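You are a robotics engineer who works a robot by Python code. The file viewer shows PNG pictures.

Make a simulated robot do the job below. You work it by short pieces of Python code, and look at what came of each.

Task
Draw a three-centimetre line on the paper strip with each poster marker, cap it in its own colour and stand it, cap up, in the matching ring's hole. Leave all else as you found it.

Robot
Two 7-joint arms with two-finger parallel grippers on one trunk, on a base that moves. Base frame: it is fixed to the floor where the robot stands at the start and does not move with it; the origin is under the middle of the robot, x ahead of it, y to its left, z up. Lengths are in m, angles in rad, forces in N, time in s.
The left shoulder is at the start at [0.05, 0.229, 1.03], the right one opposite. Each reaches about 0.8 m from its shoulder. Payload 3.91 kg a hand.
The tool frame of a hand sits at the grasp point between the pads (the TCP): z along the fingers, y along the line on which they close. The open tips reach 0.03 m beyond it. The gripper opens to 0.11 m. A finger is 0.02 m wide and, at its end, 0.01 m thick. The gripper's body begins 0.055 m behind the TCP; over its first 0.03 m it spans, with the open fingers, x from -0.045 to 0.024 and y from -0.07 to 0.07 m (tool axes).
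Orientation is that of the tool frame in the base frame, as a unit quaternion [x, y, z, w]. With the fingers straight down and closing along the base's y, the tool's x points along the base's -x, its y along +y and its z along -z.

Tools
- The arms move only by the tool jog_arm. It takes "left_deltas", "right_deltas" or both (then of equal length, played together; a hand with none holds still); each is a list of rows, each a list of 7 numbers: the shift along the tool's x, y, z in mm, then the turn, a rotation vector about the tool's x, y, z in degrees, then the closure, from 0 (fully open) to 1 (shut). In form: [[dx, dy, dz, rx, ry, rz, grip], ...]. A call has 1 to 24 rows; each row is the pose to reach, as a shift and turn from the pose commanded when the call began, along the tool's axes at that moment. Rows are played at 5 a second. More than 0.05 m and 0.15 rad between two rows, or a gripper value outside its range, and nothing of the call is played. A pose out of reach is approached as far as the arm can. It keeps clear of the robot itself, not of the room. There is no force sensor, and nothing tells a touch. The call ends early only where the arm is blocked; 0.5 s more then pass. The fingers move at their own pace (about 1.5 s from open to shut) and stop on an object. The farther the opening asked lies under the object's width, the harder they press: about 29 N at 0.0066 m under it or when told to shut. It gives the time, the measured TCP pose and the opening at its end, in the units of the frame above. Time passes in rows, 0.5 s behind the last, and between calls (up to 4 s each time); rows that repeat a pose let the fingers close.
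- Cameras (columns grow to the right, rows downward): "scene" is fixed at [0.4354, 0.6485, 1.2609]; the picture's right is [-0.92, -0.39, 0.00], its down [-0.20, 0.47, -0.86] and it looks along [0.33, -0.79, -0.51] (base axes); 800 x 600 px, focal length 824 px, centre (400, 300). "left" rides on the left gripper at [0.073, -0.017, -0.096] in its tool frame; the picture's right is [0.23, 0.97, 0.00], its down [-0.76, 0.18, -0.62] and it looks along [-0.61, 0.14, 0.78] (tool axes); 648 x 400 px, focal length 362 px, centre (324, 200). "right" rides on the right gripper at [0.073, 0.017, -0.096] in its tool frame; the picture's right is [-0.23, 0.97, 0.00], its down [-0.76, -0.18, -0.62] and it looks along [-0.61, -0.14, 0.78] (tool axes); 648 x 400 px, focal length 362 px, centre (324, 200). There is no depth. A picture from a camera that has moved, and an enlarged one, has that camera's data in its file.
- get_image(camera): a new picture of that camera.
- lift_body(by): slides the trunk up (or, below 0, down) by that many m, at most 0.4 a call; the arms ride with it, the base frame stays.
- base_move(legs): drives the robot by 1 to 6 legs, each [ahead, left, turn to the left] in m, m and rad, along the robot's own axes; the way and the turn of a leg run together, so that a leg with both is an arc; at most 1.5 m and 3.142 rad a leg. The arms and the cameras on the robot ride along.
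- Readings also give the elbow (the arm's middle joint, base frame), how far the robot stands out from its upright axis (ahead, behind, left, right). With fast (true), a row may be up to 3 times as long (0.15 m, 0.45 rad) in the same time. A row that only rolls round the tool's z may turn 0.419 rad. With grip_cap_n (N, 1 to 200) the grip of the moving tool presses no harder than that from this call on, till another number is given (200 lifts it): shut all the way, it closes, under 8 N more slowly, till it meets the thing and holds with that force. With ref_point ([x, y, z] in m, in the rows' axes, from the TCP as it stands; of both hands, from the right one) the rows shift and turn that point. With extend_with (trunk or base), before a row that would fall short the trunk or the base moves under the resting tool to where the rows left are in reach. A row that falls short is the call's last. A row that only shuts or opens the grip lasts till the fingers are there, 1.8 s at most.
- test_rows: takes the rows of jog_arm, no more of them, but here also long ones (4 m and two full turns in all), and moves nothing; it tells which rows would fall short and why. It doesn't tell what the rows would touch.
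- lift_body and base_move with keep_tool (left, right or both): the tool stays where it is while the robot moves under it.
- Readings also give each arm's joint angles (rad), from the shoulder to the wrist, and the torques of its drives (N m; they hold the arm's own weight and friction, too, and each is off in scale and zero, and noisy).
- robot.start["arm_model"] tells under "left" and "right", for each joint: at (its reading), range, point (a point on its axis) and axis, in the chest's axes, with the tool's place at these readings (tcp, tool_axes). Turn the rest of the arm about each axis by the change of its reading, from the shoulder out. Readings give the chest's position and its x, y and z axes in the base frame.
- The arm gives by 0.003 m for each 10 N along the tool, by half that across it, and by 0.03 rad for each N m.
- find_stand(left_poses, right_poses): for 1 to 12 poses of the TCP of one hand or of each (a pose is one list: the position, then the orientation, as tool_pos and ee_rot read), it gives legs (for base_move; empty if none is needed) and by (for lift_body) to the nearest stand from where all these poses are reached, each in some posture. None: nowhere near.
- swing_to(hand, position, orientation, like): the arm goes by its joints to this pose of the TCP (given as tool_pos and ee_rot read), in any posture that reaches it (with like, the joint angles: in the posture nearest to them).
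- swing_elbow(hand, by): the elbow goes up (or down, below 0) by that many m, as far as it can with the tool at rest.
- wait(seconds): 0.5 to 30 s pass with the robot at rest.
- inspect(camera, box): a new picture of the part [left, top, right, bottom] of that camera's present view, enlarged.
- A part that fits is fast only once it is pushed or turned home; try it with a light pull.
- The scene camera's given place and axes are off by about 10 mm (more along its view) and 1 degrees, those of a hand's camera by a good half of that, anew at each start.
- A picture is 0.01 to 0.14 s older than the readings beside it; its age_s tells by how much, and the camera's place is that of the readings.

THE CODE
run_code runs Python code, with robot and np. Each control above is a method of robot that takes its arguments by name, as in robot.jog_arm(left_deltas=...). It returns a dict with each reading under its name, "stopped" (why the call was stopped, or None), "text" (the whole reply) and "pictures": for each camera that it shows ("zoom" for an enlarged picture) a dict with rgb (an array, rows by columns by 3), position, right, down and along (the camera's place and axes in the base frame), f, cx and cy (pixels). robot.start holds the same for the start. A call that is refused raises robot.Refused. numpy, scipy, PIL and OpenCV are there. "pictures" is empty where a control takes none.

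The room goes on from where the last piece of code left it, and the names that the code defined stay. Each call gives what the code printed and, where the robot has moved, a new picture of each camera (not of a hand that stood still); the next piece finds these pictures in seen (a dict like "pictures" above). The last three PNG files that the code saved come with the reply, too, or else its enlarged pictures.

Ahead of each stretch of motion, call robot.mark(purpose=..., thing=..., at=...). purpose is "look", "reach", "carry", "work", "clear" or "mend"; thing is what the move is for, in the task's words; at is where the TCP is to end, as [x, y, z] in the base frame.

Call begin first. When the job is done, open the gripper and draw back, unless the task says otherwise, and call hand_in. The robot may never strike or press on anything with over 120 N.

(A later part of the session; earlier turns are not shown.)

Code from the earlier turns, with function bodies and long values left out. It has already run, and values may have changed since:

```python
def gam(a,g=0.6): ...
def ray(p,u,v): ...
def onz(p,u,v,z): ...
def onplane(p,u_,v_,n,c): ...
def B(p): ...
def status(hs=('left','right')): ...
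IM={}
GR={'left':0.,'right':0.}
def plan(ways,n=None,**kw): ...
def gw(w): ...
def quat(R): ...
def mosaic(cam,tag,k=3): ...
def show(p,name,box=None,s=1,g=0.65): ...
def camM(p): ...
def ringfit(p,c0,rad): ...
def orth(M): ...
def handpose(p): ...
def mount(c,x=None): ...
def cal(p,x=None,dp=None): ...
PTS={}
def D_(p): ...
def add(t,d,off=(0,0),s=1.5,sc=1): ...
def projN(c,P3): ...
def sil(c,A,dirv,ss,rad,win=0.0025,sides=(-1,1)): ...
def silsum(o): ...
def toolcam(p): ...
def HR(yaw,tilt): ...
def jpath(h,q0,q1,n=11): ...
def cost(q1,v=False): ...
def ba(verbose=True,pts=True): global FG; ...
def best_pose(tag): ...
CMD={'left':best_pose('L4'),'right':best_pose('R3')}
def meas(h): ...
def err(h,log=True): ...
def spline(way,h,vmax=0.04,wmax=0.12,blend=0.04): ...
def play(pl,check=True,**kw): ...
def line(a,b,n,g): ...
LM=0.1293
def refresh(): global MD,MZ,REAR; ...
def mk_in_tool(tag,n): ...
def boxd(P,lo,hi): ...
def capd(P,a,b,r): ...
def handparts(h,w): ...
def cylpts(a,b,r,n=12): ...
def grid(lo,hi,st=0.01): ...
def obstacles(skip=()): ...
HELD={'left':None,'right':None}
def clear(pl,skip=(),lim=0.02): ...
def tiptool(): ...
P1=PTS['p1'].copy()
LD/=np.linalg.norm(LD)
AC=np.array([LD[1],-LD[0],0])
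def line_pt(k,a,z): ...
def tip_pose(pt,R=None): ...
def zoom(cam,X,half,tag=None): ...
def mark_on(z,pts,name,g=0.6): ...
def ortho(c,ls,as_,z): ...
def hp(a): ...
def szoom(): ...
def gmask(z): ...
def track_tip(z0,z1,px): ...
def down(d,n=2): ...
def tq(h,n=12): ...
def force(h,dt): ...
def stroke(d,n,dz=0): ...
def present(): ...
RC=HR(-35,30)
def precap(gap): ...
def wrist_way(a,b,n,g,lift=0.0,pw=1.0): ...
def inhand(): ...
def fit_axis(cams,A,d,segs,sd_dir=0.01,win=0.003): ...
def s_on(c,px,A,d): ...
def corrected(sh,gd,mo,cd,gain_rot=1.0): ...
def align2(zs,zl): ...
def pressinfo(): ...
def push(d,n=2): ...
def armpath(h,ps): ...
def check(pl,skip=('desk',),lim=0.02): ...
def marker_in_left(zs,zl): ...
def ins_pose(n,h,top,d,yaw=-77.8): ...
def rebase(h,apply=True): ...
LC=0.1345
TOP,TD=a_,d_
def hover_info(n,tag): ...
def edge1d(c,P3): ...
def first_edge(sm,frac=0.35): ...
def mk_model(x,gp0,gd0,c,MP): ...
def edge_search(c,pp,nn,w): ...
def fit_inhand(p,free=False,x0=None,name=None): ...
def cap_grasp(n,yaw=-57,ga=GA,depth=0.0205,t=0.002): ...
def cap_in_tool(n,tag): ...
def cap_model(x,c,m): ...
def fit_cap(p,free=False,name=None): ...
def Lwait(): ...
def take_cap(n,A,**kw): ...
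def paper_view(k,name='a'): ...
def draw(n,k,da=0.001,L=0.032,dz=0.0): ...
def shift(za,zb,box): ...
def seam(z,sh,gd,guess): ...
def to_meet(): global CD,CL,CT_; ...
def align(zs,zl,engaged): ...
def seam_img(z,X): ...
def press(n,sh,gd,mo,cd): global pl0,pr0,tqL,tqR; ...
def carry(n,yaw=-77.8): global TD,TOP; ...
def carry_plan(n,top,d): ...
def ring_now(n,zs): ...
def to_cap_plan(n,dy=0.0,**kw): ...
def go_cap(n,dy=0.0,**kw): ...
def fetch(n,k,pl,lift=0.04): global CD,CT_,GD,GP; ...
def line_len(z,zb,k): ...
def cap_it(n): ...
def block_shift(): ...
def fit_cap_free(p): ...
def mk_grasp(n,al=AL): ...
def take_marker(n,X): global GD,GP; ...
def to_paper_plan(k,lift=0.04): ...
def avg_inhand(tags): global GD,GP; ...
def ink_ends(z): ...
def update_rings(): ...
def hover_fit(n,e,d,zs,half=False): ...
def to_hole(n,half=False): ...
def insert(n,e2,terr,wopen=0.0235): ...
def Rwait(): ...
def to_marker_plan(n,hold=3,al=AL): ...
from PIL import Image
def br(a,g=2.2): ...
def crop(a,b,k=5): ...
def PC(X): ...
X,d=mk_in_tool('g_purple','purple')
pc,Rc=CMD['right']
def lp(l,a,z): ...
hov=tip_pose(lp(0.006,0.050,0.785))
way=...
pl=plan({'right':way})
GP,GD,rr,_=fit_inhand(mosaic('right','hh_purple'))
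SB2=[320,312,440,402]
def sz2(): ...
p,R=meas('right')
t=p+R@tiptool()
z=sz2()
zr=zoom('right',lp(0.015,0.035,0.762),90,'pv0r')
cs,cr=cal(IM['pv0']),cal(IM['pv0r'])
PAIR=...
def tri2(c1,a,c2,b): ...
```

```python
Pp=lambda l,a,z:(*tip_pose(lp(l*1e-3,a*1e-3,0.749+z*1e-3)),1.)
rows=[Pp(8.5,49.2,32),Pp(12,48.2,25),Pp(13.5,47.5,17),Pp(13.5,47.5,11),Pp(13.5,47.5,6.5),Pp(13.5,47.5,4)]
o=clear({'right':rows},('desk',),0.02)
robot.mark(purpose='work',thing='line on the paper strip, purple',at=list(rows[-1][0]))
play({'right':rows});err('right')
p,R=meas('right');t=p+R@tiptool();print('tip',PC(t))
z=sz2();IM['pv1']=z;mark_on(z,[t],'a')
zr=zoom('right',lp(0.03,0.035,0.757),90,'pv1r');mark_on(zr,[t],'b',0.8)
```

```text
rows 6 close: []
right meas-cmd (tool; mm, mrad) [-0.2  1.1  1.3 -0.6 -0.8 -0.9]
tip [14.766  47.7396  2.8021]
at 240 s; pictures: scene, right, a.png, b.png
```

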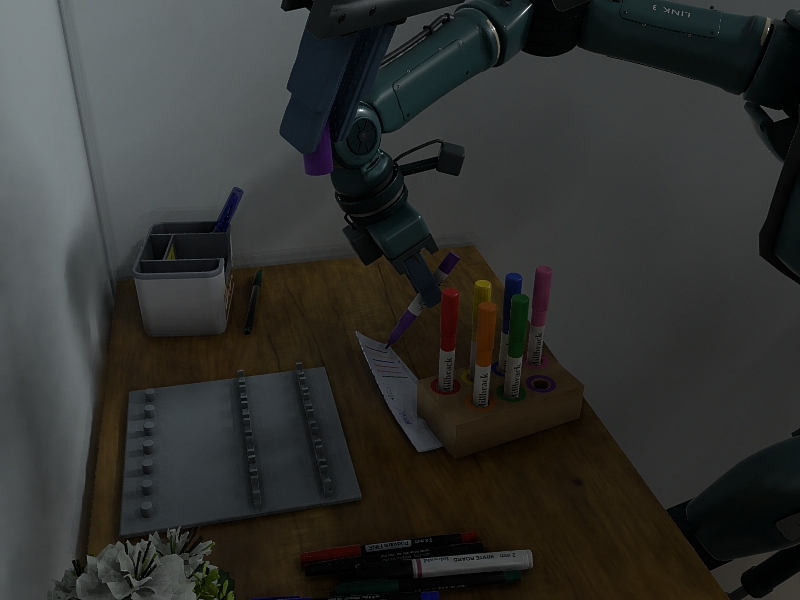

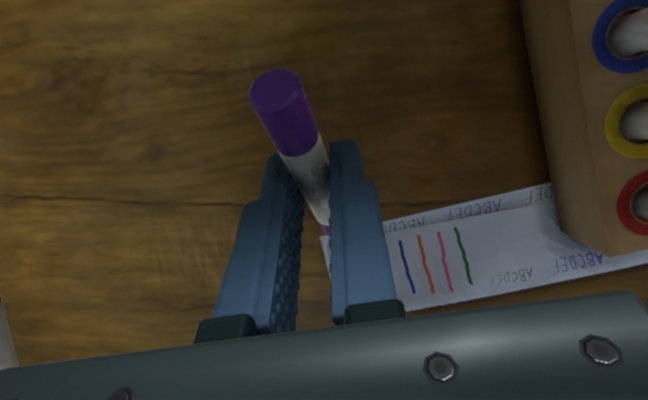

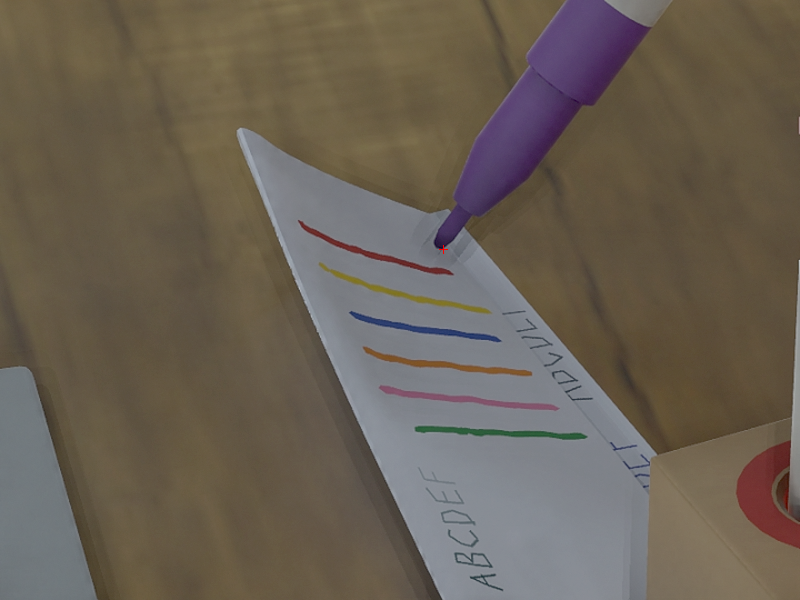

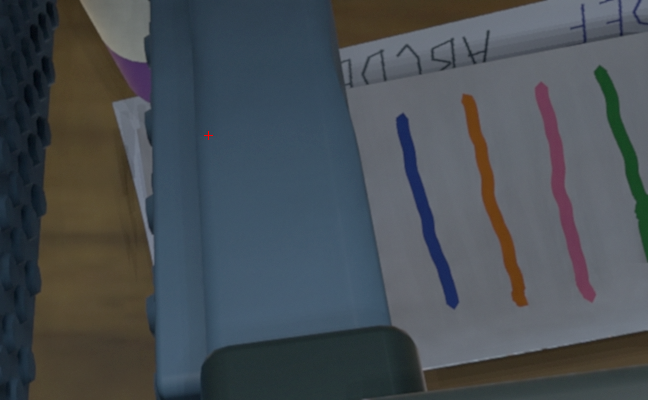

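```python
zz=dict(robot.inspect(camera='scene',box=[350,322,410,367])['pictures']['zoom']);zz['cam']='scene';Image.fromarray(br(zz['rgb'],2.2)).save('a.png')
cs,cr=cal(IM['pv1']),cal(IM['pv1r'])
PAIR={'bR':((501,339),(402,113)),'bL':((349,313),(454,309)),'oR':((532,374),(467,94)),'oL':((363,348),(521,306)),'pR':((559,408),(541,82)),'pL':((380,388),(591,302)),'gR':((588,436),(599,65))}
for k_,(a,b) in PAIR.items():
    X_,e=tri2(cs,a,cr,b);print(k_,PC(X_).round(1),round(e*1e3,2))
for k_,a,l in[('yR',(491,312),.032),('redR',(453,272),.0215),('redL',(299,222),.0235),('corL',(240,130),.004),('tip',(440,246),.0148)]:
    print(k_,PC(onplane(cs,*a,LD,P1@LD+l)).round(1))
```

```text
bR [44.7 44.1  4.3] 0.73
bL [44.6 17.2 17.1] 0.54
oR [55.  44.6  3.8] 0.61
oL [54.1 15.3 16.9] 0.63
pR [66.  43.9  4.4] 0.64
pL [64.1 13.4 16.2] 0.33
gR [74.8 44.5  4.6] 0.49
yR [32.  48.2  0.7]
redR [21.5 46.3  2.7]
redL [23.5 17.8 21.7]
corL [ 4.  16.1 28.5]
tip [14.8 47.1  3.6]
at 240 s; pictures: a.png
```

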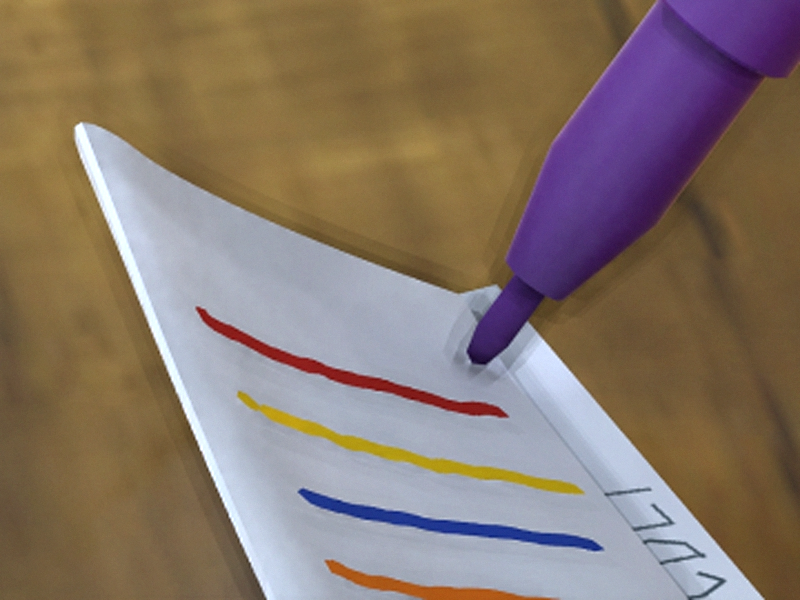

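```python
rows=[Pp(12.8,47.3,1.5),Pp(12.3,47.2,-0.1),Pp(12.3,47.2,-0.1)]+[Pp(12.3,a,-0.1) for a in(44.5,41,37.5,34)]
play({'right':rows});err('right')
p,R=meas('right');t=p+R@tiptool();print('tip',PC(t))
z=sz2();IM['pv2']=z;mark_on(z,[t],'a')
zz=dict(robot.inspect(camera='scene',box=[340,322,410,374.5])['pictures']['zoom']);Image.fromarray(br(zz['rgb'],2.2)).save('b.png')
```

```text
right meas-cmd (tool; mm, mrad) [ 1.5 -0.   0.6  0.2  0.1 -1.7]
tip [12.571  35.5759 -0.0009]
at 242 s; pictures: scene, right, a.png, b.png
```

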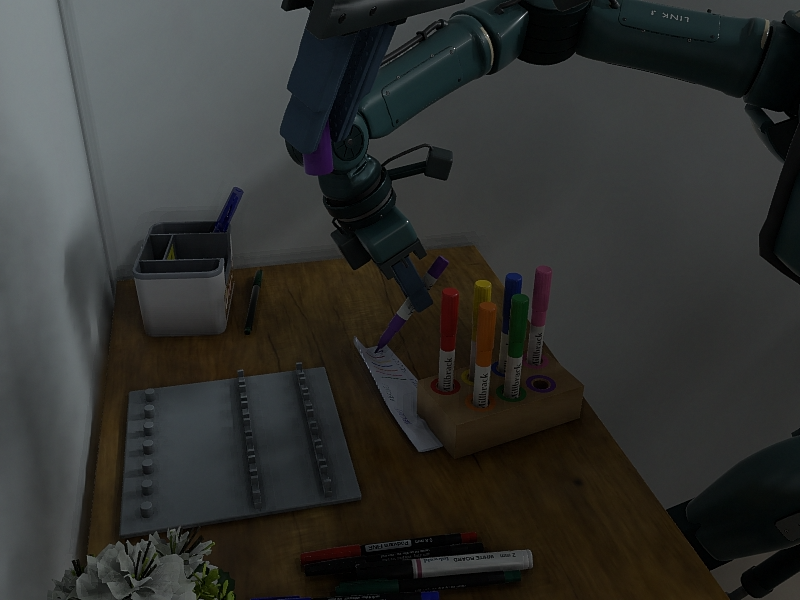

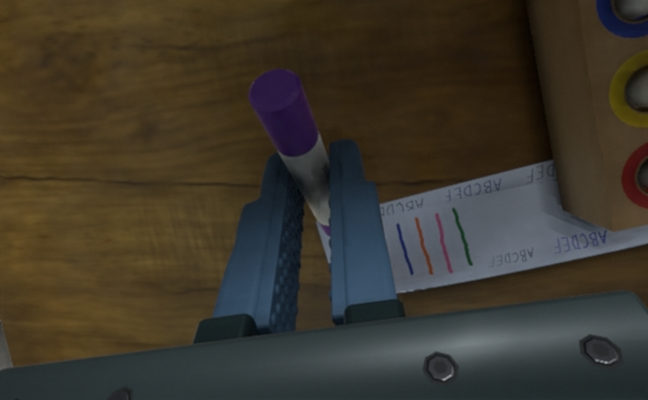

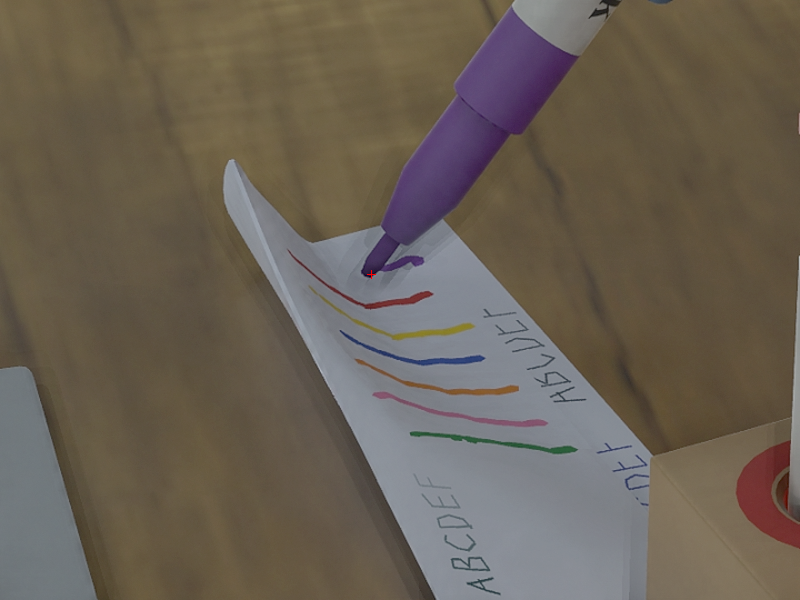

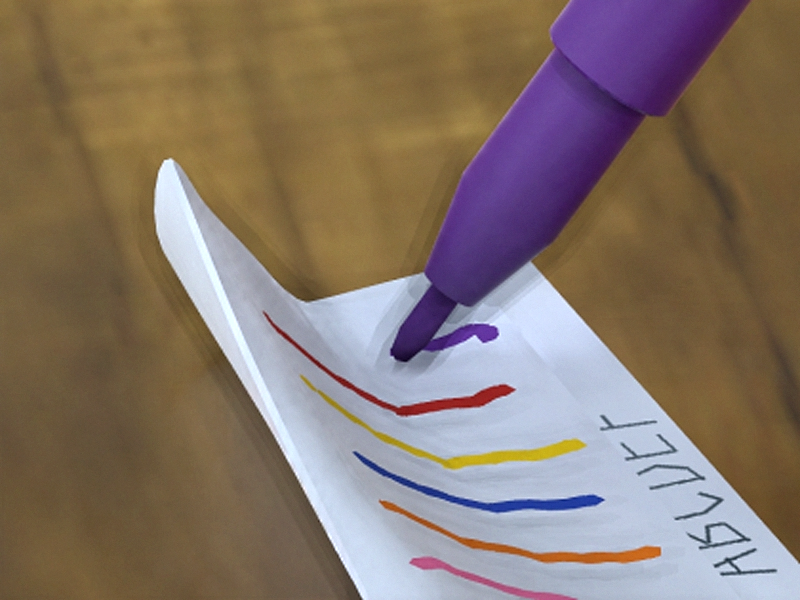

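```python
rows=[Pp(12.3,a,-0.1) for a in(31.5,29,26.5,24,21.5)]
play({'right':rows});err('right')
p,R=meas('right');t=p+R@tiptool();print('tip',PC(t))
z=sz2();IM['pv3']=z;mark_on(z,[t],'a')
zz=dict(robot.inspect(camera='scene',box=[335,325,405,377.5])['pictures']['zoom']);zz['cam']='scene';Image.fromarray(br(zz['rgb'],2.2)).save('b.png')
```

```text
right meas-cmd (tool; mm, mrad) [ 0.   1.5 -0.9 -0.7 -0.7 -2.5]
tip [14.0021 20.8748  0.7682]
at 244 s; pictures: scene, right, a.png, b.png
```

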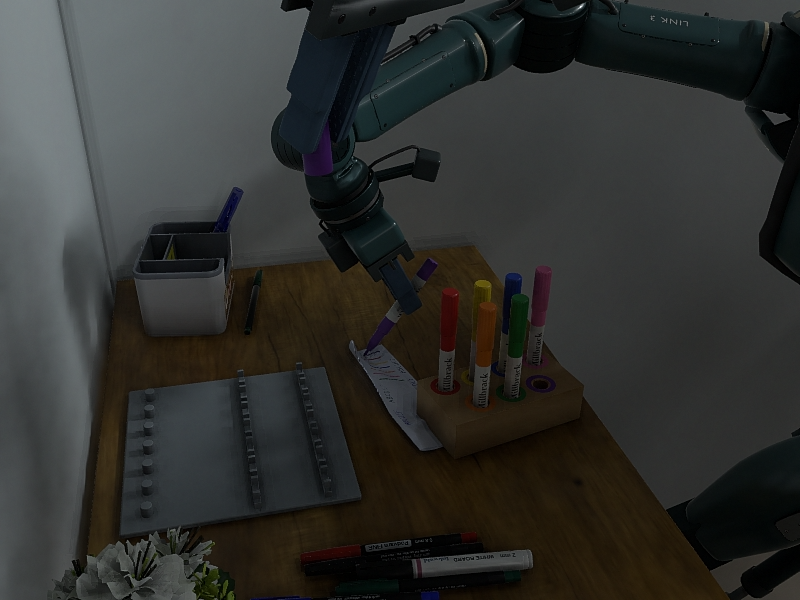

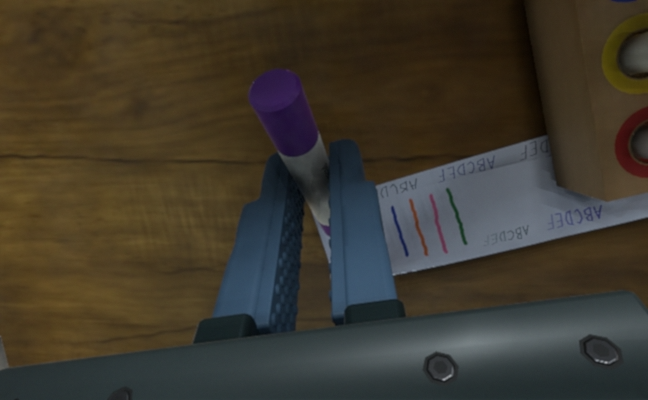

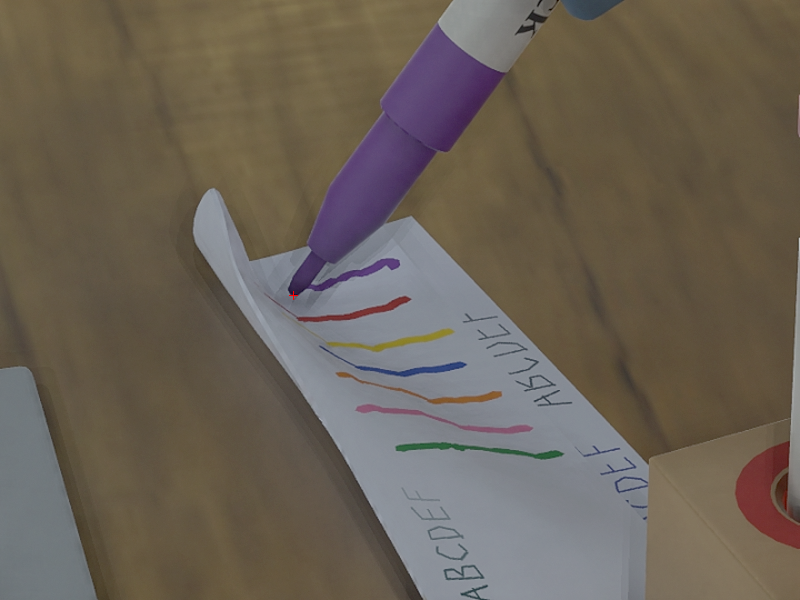

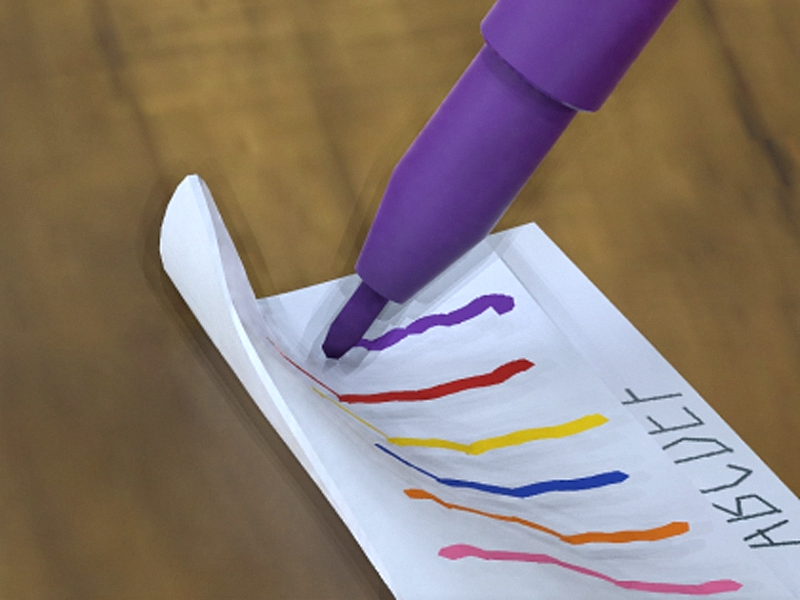

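```python
cs=cal(IM['pv3'])
for nm,px in[('start',(400,263)),('tip',(294,294)),('redR',(411,299)),('corner',(412,216))]: print(nm,PC(onz(cs,*px,0.7500)).round(1))
cs2=cal(IM['pv2'])
for nm,px in[('start',(424,261)),('tip',(368,275)),('redR',(433,294))]: print(nm,PC(onz(cs2,*px,0.7500)).round(1))
rows=[Pp(11.8,a,-0.2) for a in(19,16.5,14,11.5,9.5)]
play({'right':rows});err('right')
p,R=meas('right');t=p+R@tiptool();print('tip',PC(t))
z=sz2();IM['pv4']=z;mark_on(z,[t],'a')
zz=dict(robot.inspect(camera='scene',box=[330,325,400,377.5])['pictures']['zoom']);zz['cam']='scene';Image.fromarray(br(zz['rgb'],2.2)).save('b.png')
```

```text
start [13.  40.7  1. ]
tip [13.9 21.   1. ]
redR [23.4 37.8  1. ]
corner [ 1.  48.5  1. ]
start [14.1 44.5  1. ]
tip [14.  34.4  1. ]
redR [23.6 41.7  1. ]
right meas-cmd (tool; mm, mrad) [ 1.3 -0.1  0.  -0.4 -0.2 -2.2]
tip [12.0194 10.622   0.3531]
at 245 s; pictures: scene, right, a.png, b.png
```

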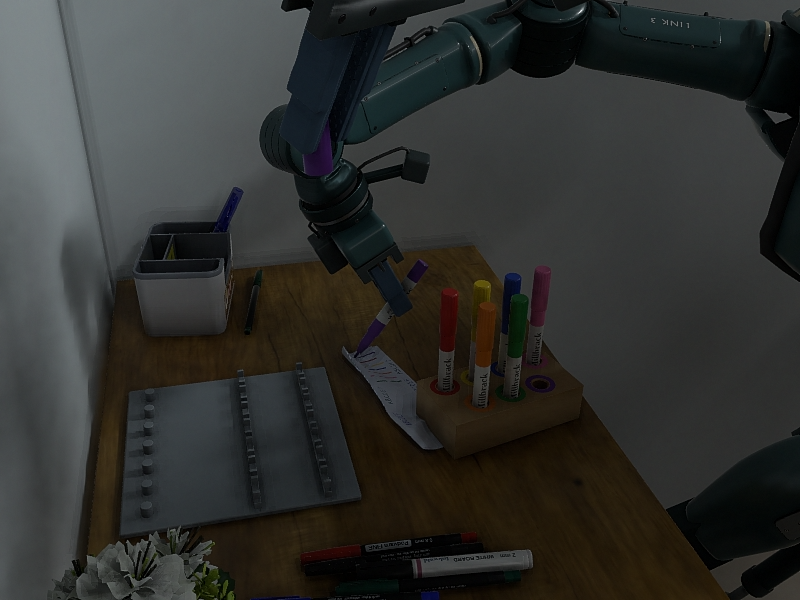

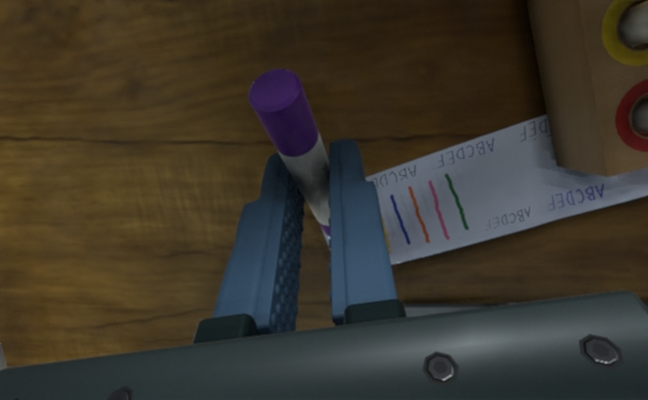

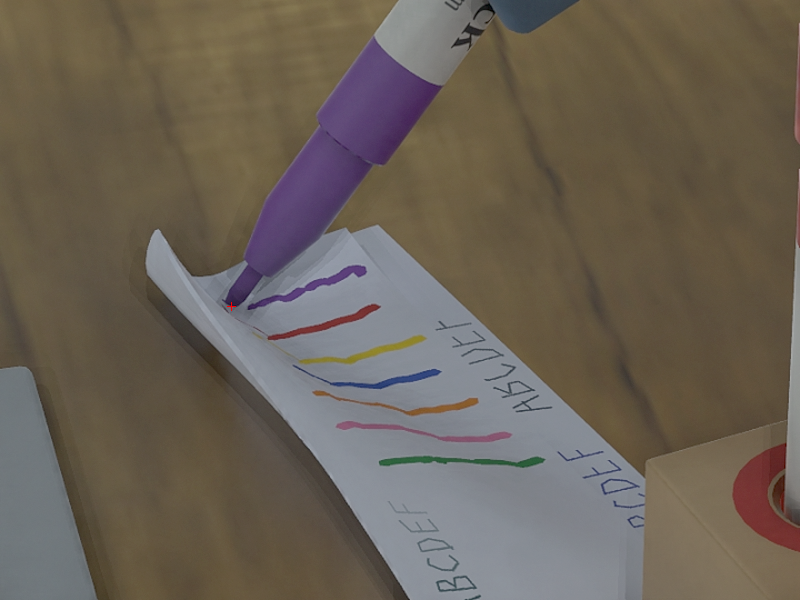

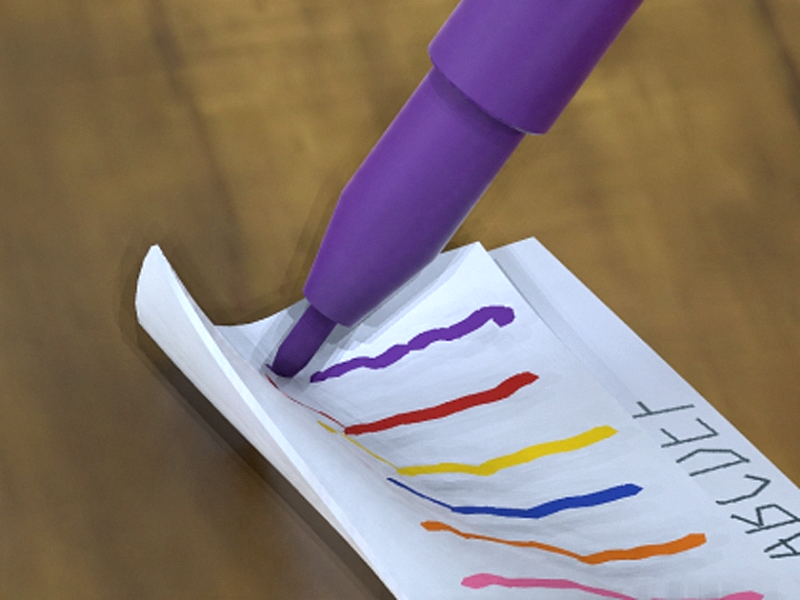

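```python
robot.mark(purpose='mend',thing='line on the paper strip, purple',at=list(Pp(11.8,11.5,24)[0]))
rows=[Pp(11.8,10.5,2),Pp(11.8,11.5,7),Pp(11.8,11.5,15),Pp(11.8,11.5,24)]
play({'right':rows});err('right')
p,R=meas('right');t=p+R@tiptool();print('tip',PC(t))
z=sz2();IM['pv5']=z;mark_on(z,[t],'a')
zz=dict(robot.inspect(camera='scene',box=[330,325,400,377.5])['pictures']['zoom']);zz['cam']='scene';Image.fromarray(br(zz['rgb'],2.2)).save('b.png')
zr=zoom('right',lp(0.03,0.025,0.757),90,'pv5r');mark_on(zr,[t],'c',0.8)
```

```text
right meas-cmd (tool; mm, mrad) [ 0.3 -0.5  1.7  1.  -1.4 -1.7]
tip [11.4644 12.4413 22.6373]
at 246 s; pictures: scene, right, a.png, b.png, c.png
```

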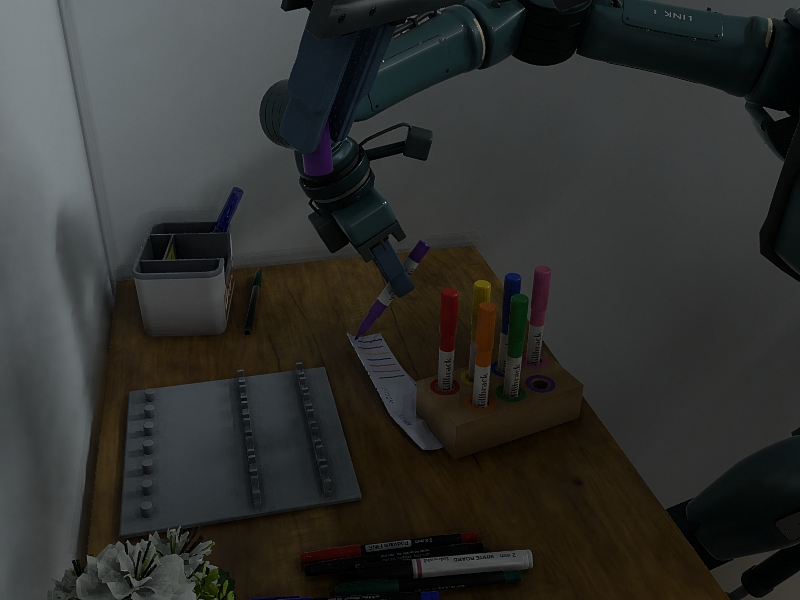

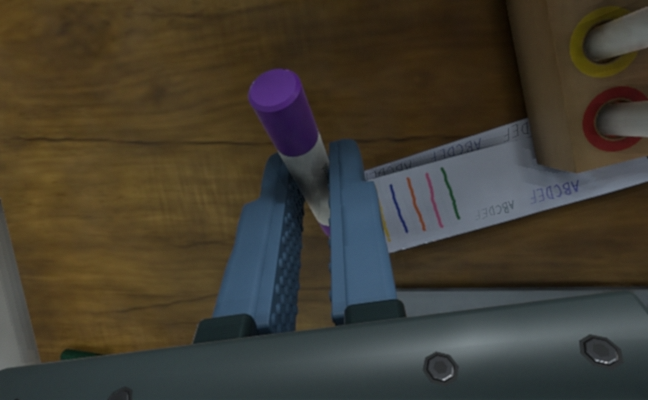

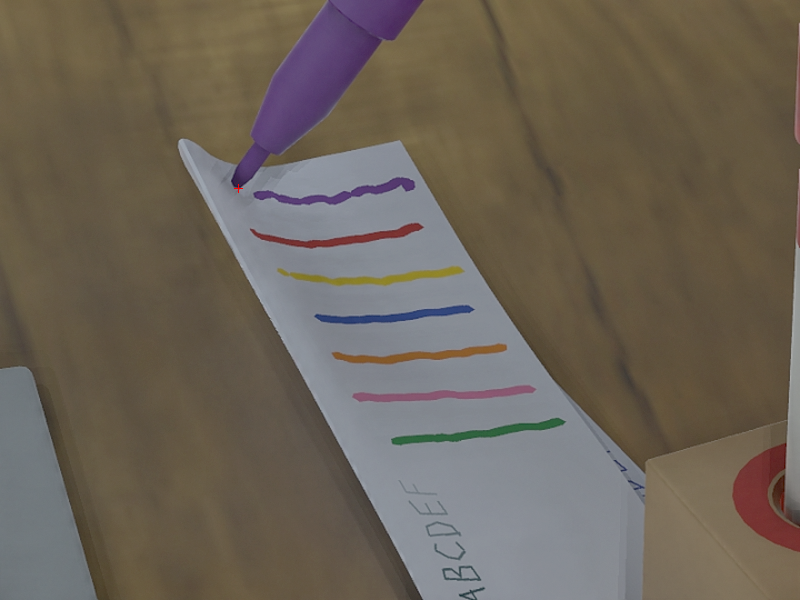

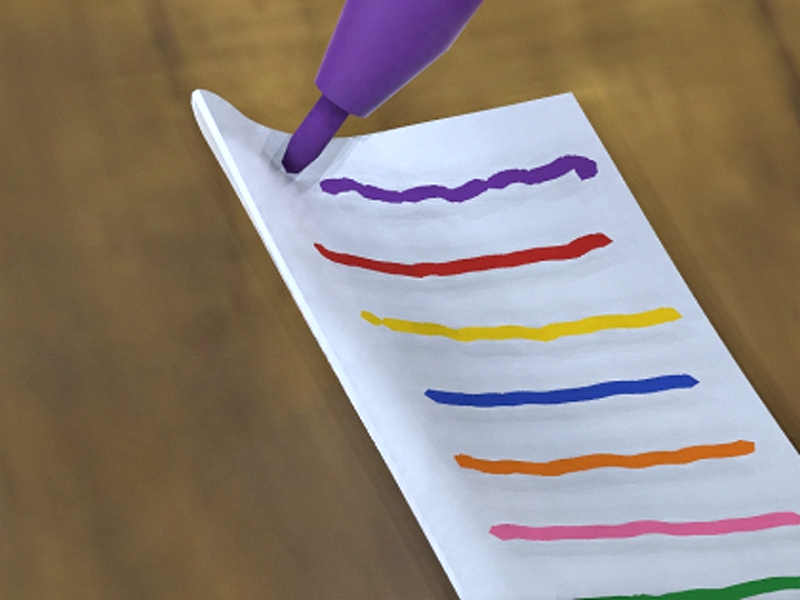

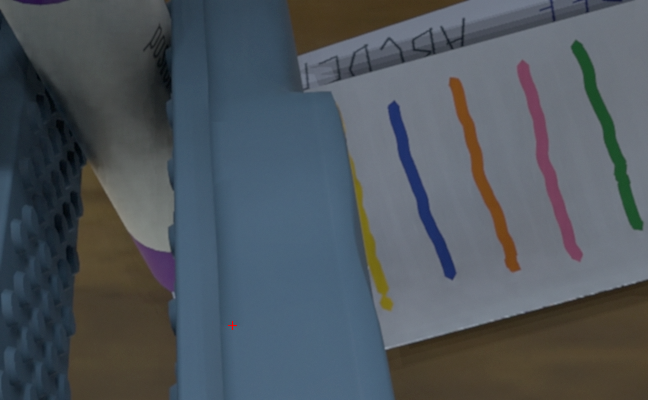

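```python
cs,cr=cal(IM['pv5']),cal(IM['pv5r'])
PAIR={'yL':((278,270),(389,310)),'bR':((474,309),(393,101)),'bL':((315,317),(452,279)),'oR':((507,348),(455,78)),'oL':((332,355),(515,270)),'pR':((536,389),(523,61)),'pL':((353,396),(578,261)),'gR':((565,422),(576,40)),'gL':((391,441),(640,230))}
T={}
for k_,(a,b) in PAIR.items():
    T[k_],e=tri2(cs,a,cr,b);print(k_,PC(T[k_]).round(1),round(e*1e3,2))
for k_ in 'bopg': print(k_,'chord',round(np.linalg.norm(T[k_+'R']-T[k_+'L'])*1e3,1))
for nm,a,b,la,lb in[('yellow',(464,270),(278,270),.034,.0335),('red',(423,227),(251,230),.024,.0235),('purple',(415,184),(254,195),.0145,.0135)]:
    A_,B_=onplane(cs,*a,LD,P1@LD+la),onplane(cs,*b,LD,P1@LD+lb);print(nm,PC(A_).round(1),PC(B_).round(1),round(np.linalg.norm(A_-B_)*1e3,1))
```

```text
yL [35.8  8.7 22.4] 0.19
bR [44.8 38.8 11.8] 0.06
bL [46.4 10.3 19.6] 0.2
oR [55.1 39.7 10.5] 0.02
oL [56.1  9.  18.8] 0.46
pR [66.  39.4  9.6] 0.02
pL [66.   7.8 17.6] 0.07
gR [74.7 40.2  8.5] 0.15
gL [76.5  9.5 15.4] 0.32
b chord 29.6
o chord 31.8
p chord 32.6
g chord 31.5
yellow [34.  42.2 11.9] [33.5  9.6 20.8] 33.8
red [24.  39.6 15. ] [23.5  9.4 22.5] 31.2
purple [14.5 42.7 16.9] [13.5 14.3 22. ] 28.8
at 246 s; pictures: none, as the robot has not moved
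```

```python
pl=to_meet()
print(np.round([PC(r[0]+r[1]@tiptool()) for r in pl['right']],1))
```

```text
rows 23 close: [('r-held/other', 11, 22), ('l-held/other', 10, 22)]
left margin 0.40 end elbow [0.46 0.05 1.24]; right margin 0.23 end elbow [ 0.33 -0.52  0.84]; arms: []
[[  16.3    2.7   27.6]
 [  28.8  -21.2   38.1]
 [  42.5  -46.7   49.9]
 [  56.5  -71.5   60. ]
 [  70.8  -95.6   68.4]
 [  85.1 -118.3   77.6]
 [  99.2 -139.3   88.5]
 [ 113.  -158.5  100.8]
 [ 126.3 -175.4  114.6]
 [ 138.9 -189.7  130. ]
 [ 150.8 -201.5  146.6]
 [ 161.6 -210.2  164.2]
 [ 171.3 -215.8  182.7]
 [ 179.9 -218.6  201.6]
 [ 187.  -217.9  220.7]
 [ 192.9 -214.   239.9]
 [ 197.3 -207.1  258.3]
 [ 200.1 -196.7  276. ]
 [ 201.6 -183.8  292.6]
 [ 201.6 -167.9  307.6]
 [ 199.9 -149.1  320.7]
 [ 197.7 -131.   331.6]
 [ 196.9 -124.3  335.3]]
at 246 s; pictures: none, as the robot has not moved
```

```python
def to_meet():
    up=Pp(12,14,46)
    wayR=[(up[0],up[1],1.,1.5)]+wrist_way((up[0],up[1]),present(),8,1.,0.06,0.6)
    pl=plan({'right':wayR,'left':[(precap(0.03)[0]+B([-0.01,0.05,0]),RC,1.),(*precap(0.007),1.)]})
    o,m=check(pl)
    assert all(v[0]>0.008 for v in o.values()) and all(v[0]>0.02 for v in m.values())
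    return pl
pl=to_meet()
T_=np.array([PC(r[0]+r[1]@tiptool()) for r in pl['right']]);print(T_[:7].round(1))
assert all(z_>38 or a_>9 for _,a_,z_ in T_)
mosaic('right','d_purple');avg_inhand(['d_purple','hh_purple'])
cap_it('purple')
```

```text
rows 24 close: [('r-held/other', 11, 23), ('l-held/other', 10, 23)]
left margin 0.40 end elbow [0.46 0.05 1.24]; right margin 0.19 end elbow [ 0.33 -0.52  0.84]; arms: []
[[  11.9   12.5   32.7]
 [  19.2   -0.4   47.9]
 [  31.   -22.7   60.4]
 [  44.6  -48.    71. ]
 [  58.5  -72.7   79.7]
 [  72.8  -96.6   87. ]
 [  86.9 -119.    95.3]]
in hand [-1.53 -0.06  0.1   3.56  6.21] res px 0.18 inl 58 / 61 tip shift [-1.41  0.43  0.35]
in hand [-1.59 -0.14  0.24  4.57  4.03] res px 0.18 inl 58 / 61 tip shift [-1.43  0.18  0.57]
rows 24 close: [('r-held/other', 11, 23), ('l-held/other', 10, 23)]
left margin 0.40 end elbow [0.46 0.05 1.24]; right margin 0.19 end elbow [ 0.33 -0.52  0.84]; arms: []
left meas-cmd (tool; mm, mrad) [-0.3 -0.7  0.9  1.   1.9  1.4]
right meas-cmd (tool; mm, mrad) [ 0.4  0.9  1.4 -4.6  1.3 -1.5]
right tcp [ 0.6803 -0.2865  0.9948] w 0.0125 elbow [ 0.33  -0.524  0.838] q [ 0.85 -0.05 -0.66  1.17  2.35 -0.78 -1.55] sw 26
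t 251.7 chest [ 0.1215 -0.2337  1.029 ] [0.2388, -0.1216, 0.264] [0.595, 0.295, 0.457, 0.295]
kin offset [-0.3913  3.1278 -6.1899]
  fit n 68 x [-2.5 -0.2  0.8 -0.9] dr -0.14 res 0.03
  fit n 28 x [0.2 1.4 0.6 0.8] dr 0.06 res 0.12
marker dir [0.0013 0.0062 1.    ] cap dir [ 0.0029  0.001  -1.    ] offset [-0.45  0.39 -0.  ] travel 41.5
Traceback (most recent call last):
  File "code111", line 12, in <module>
    cap_it('purple')
    ~~~~~~^^^^^^^^^^
  File "code75", line 8, in cap_it
    assert np.linalg.norm(off)<0.0035 and np.linalg.norm(off[:2]-kin[:2])<0.0025 and np.linalg.norm(gd_+cd)<0.025
           ^^^^^^^^^^^^^^^^^^^^^^^^^^^^^^^^^^^^^^^^^^^^^^^^^^^^^^^^^^^^^^^^^^^^^^^^^^^^^^^^^^^^^^^^^^^^^^^^^^^^^^
AssertionError
at 252 s; pictures: scene, right, left, a.png
```

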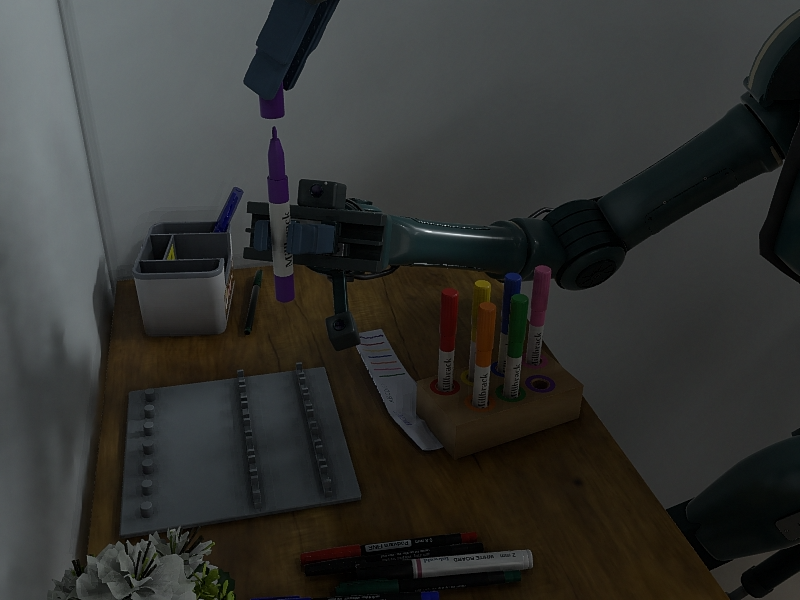

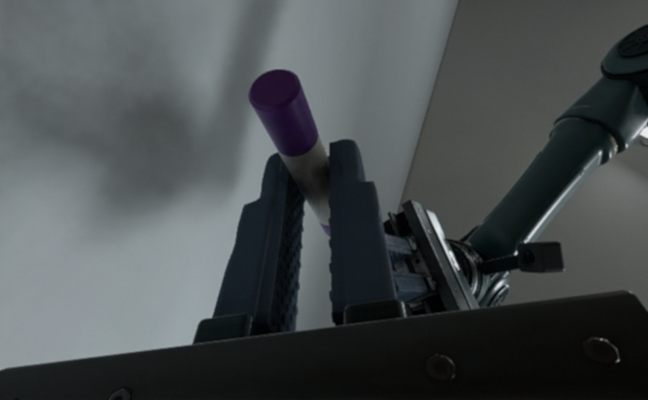

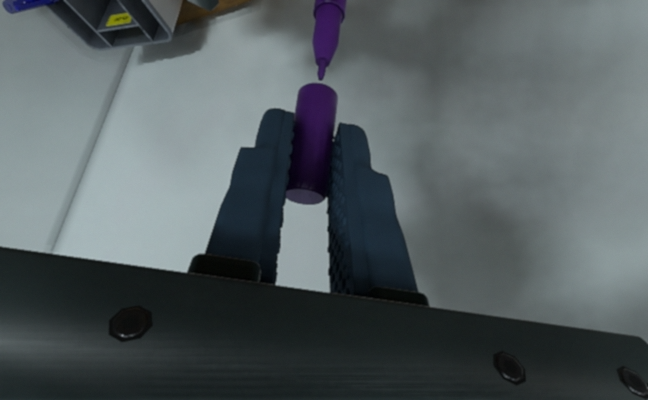

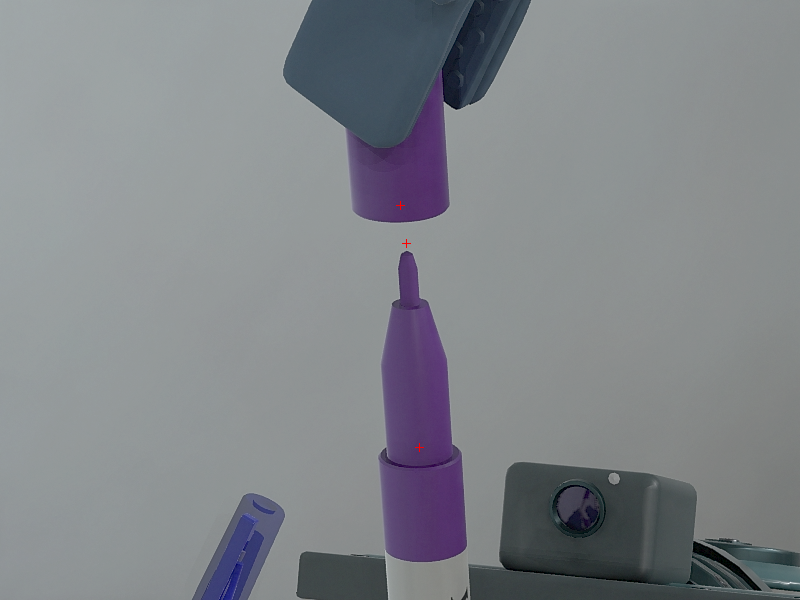

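```python
zs,zl=IM['m_purple'],IM['ml_purple']
sh,gd_,mo,cd,off=align(zs,zl,False)
mark_on(zl,[sh,mo,sh+gd_*(LM-0.094),sh+gd_*0.02],'b',0.7)
mark_on(zs,[sh,mo,sh+gd_*(LM-0.094),sh+gd_*0.02],'a',0.6)
Image.fromarray(gam(IM['ml_red']['rgb'],0.7)).save('c.png')
```

```text
  fit n 68 x [-2.5 -0.2  0.8 -0.9] dr -0.14 res 0.03
  fit n 28 x [0.2 1.4 0.6 0.8] dr 0.06 res 0.12
marker dir [0.0013 0.0062 1.    ] cap dir [ 0.0029  0.001  -1.    ] offset [-0.45  0.39 -0.  ] travel 41.5
at 252 s; pictures: b.png, a.png, c.png
```

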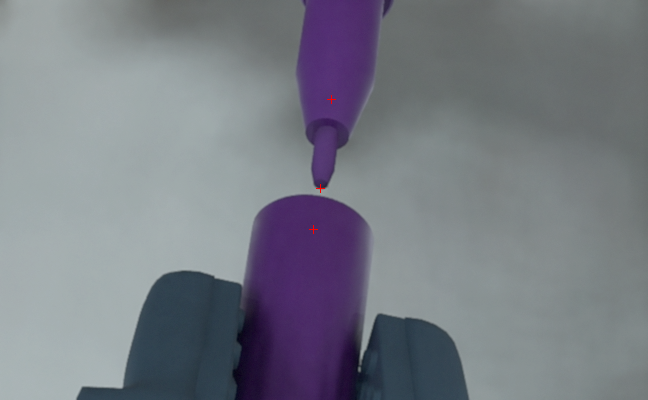

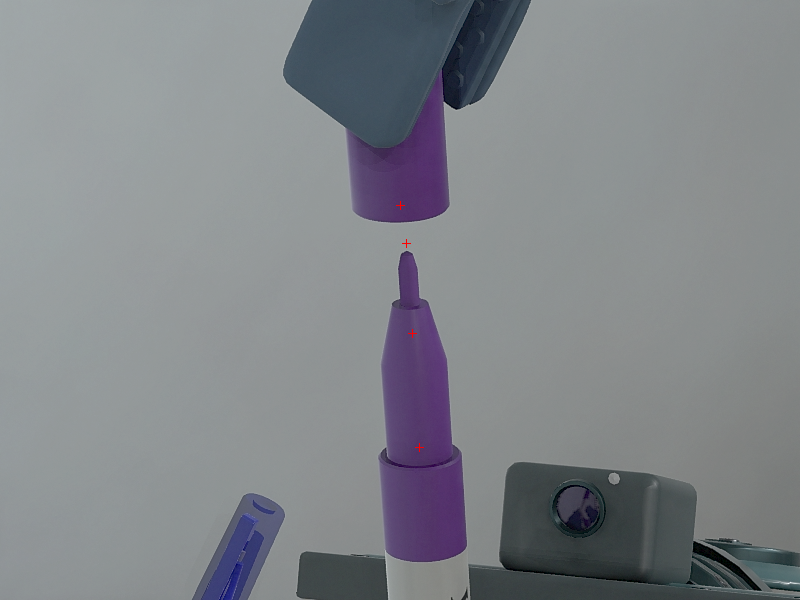

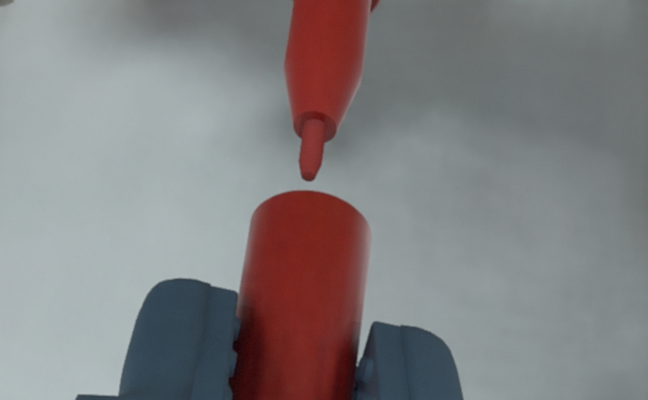

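```python
press('purple',sh,gd_,mo,cd)
```

```text
R moved [-0.6693 -0.6919 -3.7126] L moved [ -1.2395   0.5592 -46.4438] force L [-0.8  3.  12.7] R [-0.1 -0.4 -9.6] 0.0146 0.0125
R moved [-0.5991 -0.8028  2.5232] L moved [ -0.682    0.9916 -41.3846] force L [-1.2  2.1 -3.9] R [-2.3 -1.   2.1] 0.0146 0.0125
at 255 s; pictures: scene, left, seam.png
```

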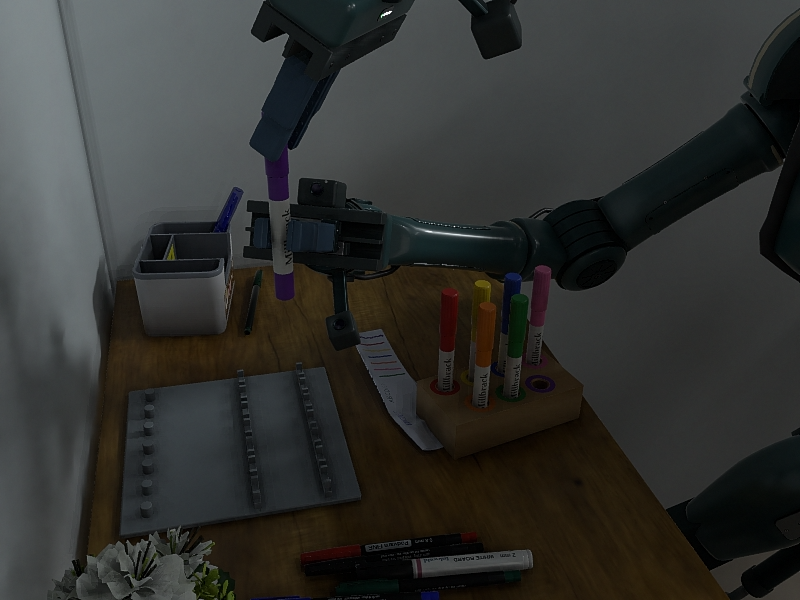

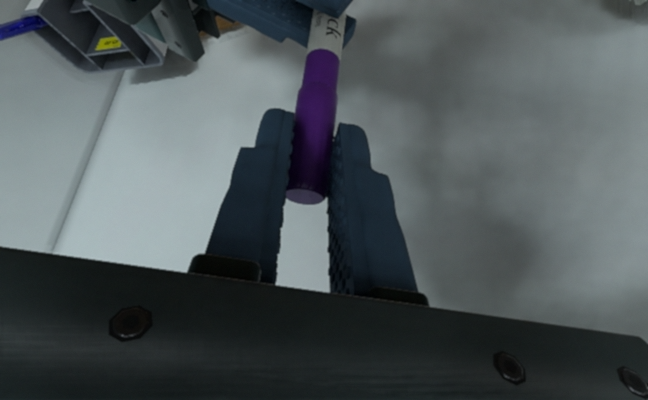

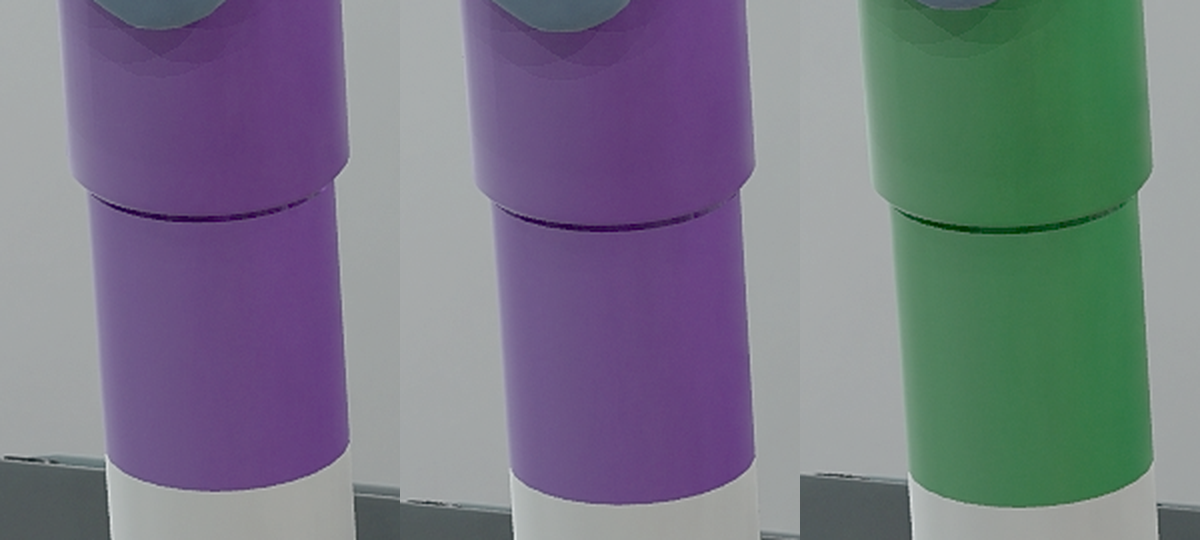

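```python
old=PTS['ring_purple'].copy();update_rings();print(D_(old),D_(PTS['ring_purple']))
zz=dict(robot.inspect(camera='scene',box=[490,345,590,420])['pictures']['zoom']);zz['cam']='scene'
c0=PTS['ring_purple'];mark_on(zz,[c0]+[c0+0.0155*np.array([np.cos(t),np.sin(t),0]) for t in np.linspace(0,6.283,13)[:-1]],'a',0.5)
```

```text
rings 5 shift [0.84 0.06 0.  ] turn 6.0 mrad
[ 0.4439 -0.341   0.7895] [ 0.4447 -0.3411  0.7895]
at 255 s; pictures: a.png
```

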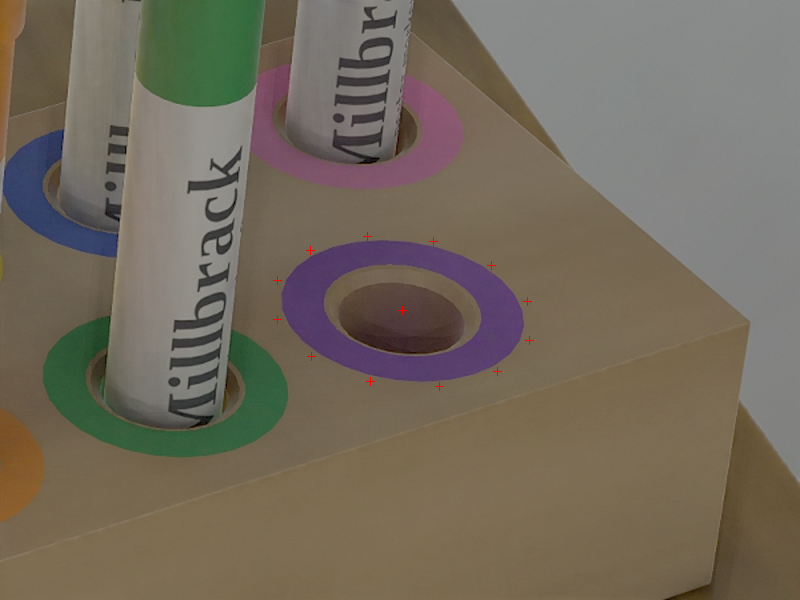

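```python
def Rend(): return Rwait()[0]+B([-0.03,0.01,0.06]),Rwait()[1]
def carry_plan(n,top,d):
    pr,Rr=CMD['right'];pl_,Rl=CMD['left'];g=gw(0.024)
    back=(pr+B([-0.012,-0.026,0]),Rr)
    wayR=[(*back,g,2)]+wrist_way(back,Rend(),6,g,0.03,0.7)
    for i,f in zip((-4,-3,-2,-1),(0.7,0.35,0.,0.)): wayR[i]=(wayR[i][0],wayR[i][1],g*f)+tuple(wayR[i][3:])
    hi=ins_pose(n,0.135,top,d);hv=ins_pose(n,0.005,top,d)
    wayL=[(pl_+B([0.004,0.01,0.003]),Rl,1.,8),(pl_+B([-0.09,0.03,0]),HR(-55,30),1.),(*hi,1.),(*hv,1.,1.5)]
    pl=plan({'right':wayR,'left':wayL})
    print(np.round([np.r_[D_(r[0]),r[2],D_(l[0])] for r,l in zip(pl['right'],pl['left'])],3)[::2])
    return pl
_H,_G=dict(HELD),dict(GR)
HELD['right']=None;HELD['left']=(TOP+TD*0.006,TOP+TD*(LC-0.007),0.0075);GR['right']=gw(0.024)
pl=carry_plan('purple',TOP,TD);o,m=check(pl,lim=0.03)
HELD.update(_H);GR.update(_G)
ok=all(v[0]>0.004 or (k[2]=='other' and v[1]<=1) for k,v in o.items()) and all(v[0]>0.02 for v in m.values());print(ok)
```

```text
[[ 0.679 -0.294  0.995  0.782  0.678 -0.26   1.099]
 [ 0.681 -0.317  1.001  0.782  0.676 -0.253  1.101]
 [ 0.708 -0.326  1.014  0.782  0.64  -0.242  1.1  ]
 [ 0.728 -0.341  1.015  0.782  0.586 -0.24   1.097]
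 [ 0.74  -0.362  1.01   0.656  0.533 -0.269  1.086]
 [ 0.744 -0.387  1.003  0.469  0.479 -0.306  1.074]
 [ 0.739 -0.416  0.995  0.264  0.445 -0.329  1.05 ]
 [ 0.726 -0.448  0.991  0.059  0.443 -0.331  1.007]
 [ 0.705 -0.48   0.992  0.     0.443 -0.331  0.963]
 [ 0.69  -0.5    0.995  0.     0.443 -0.331  0.935]]
rows 19 close: [('r-fing/other', 1, 0), ('l-held/other', -6, 0), ('l-held/st_green', 19, 16), ('l-held/st_pink', 24, 16), ('l-held/st_blue', 25, 16), ('l-held/block', 5, 18), ('l-fing/st_green', 13, 18), ('l-fing/st_pink', 25, 18), ('l-fing/st_blue', 25, 18)]
left margin 0.18 end elbow [0.48 0.03 1.23]; right margin 0.36 end elbow [ 0.33 -0.6   1.19]; arms: [(('right', 'rwall'), 26, 8)]
True
at 255 s; pictures: none, as the robot has not moved
```

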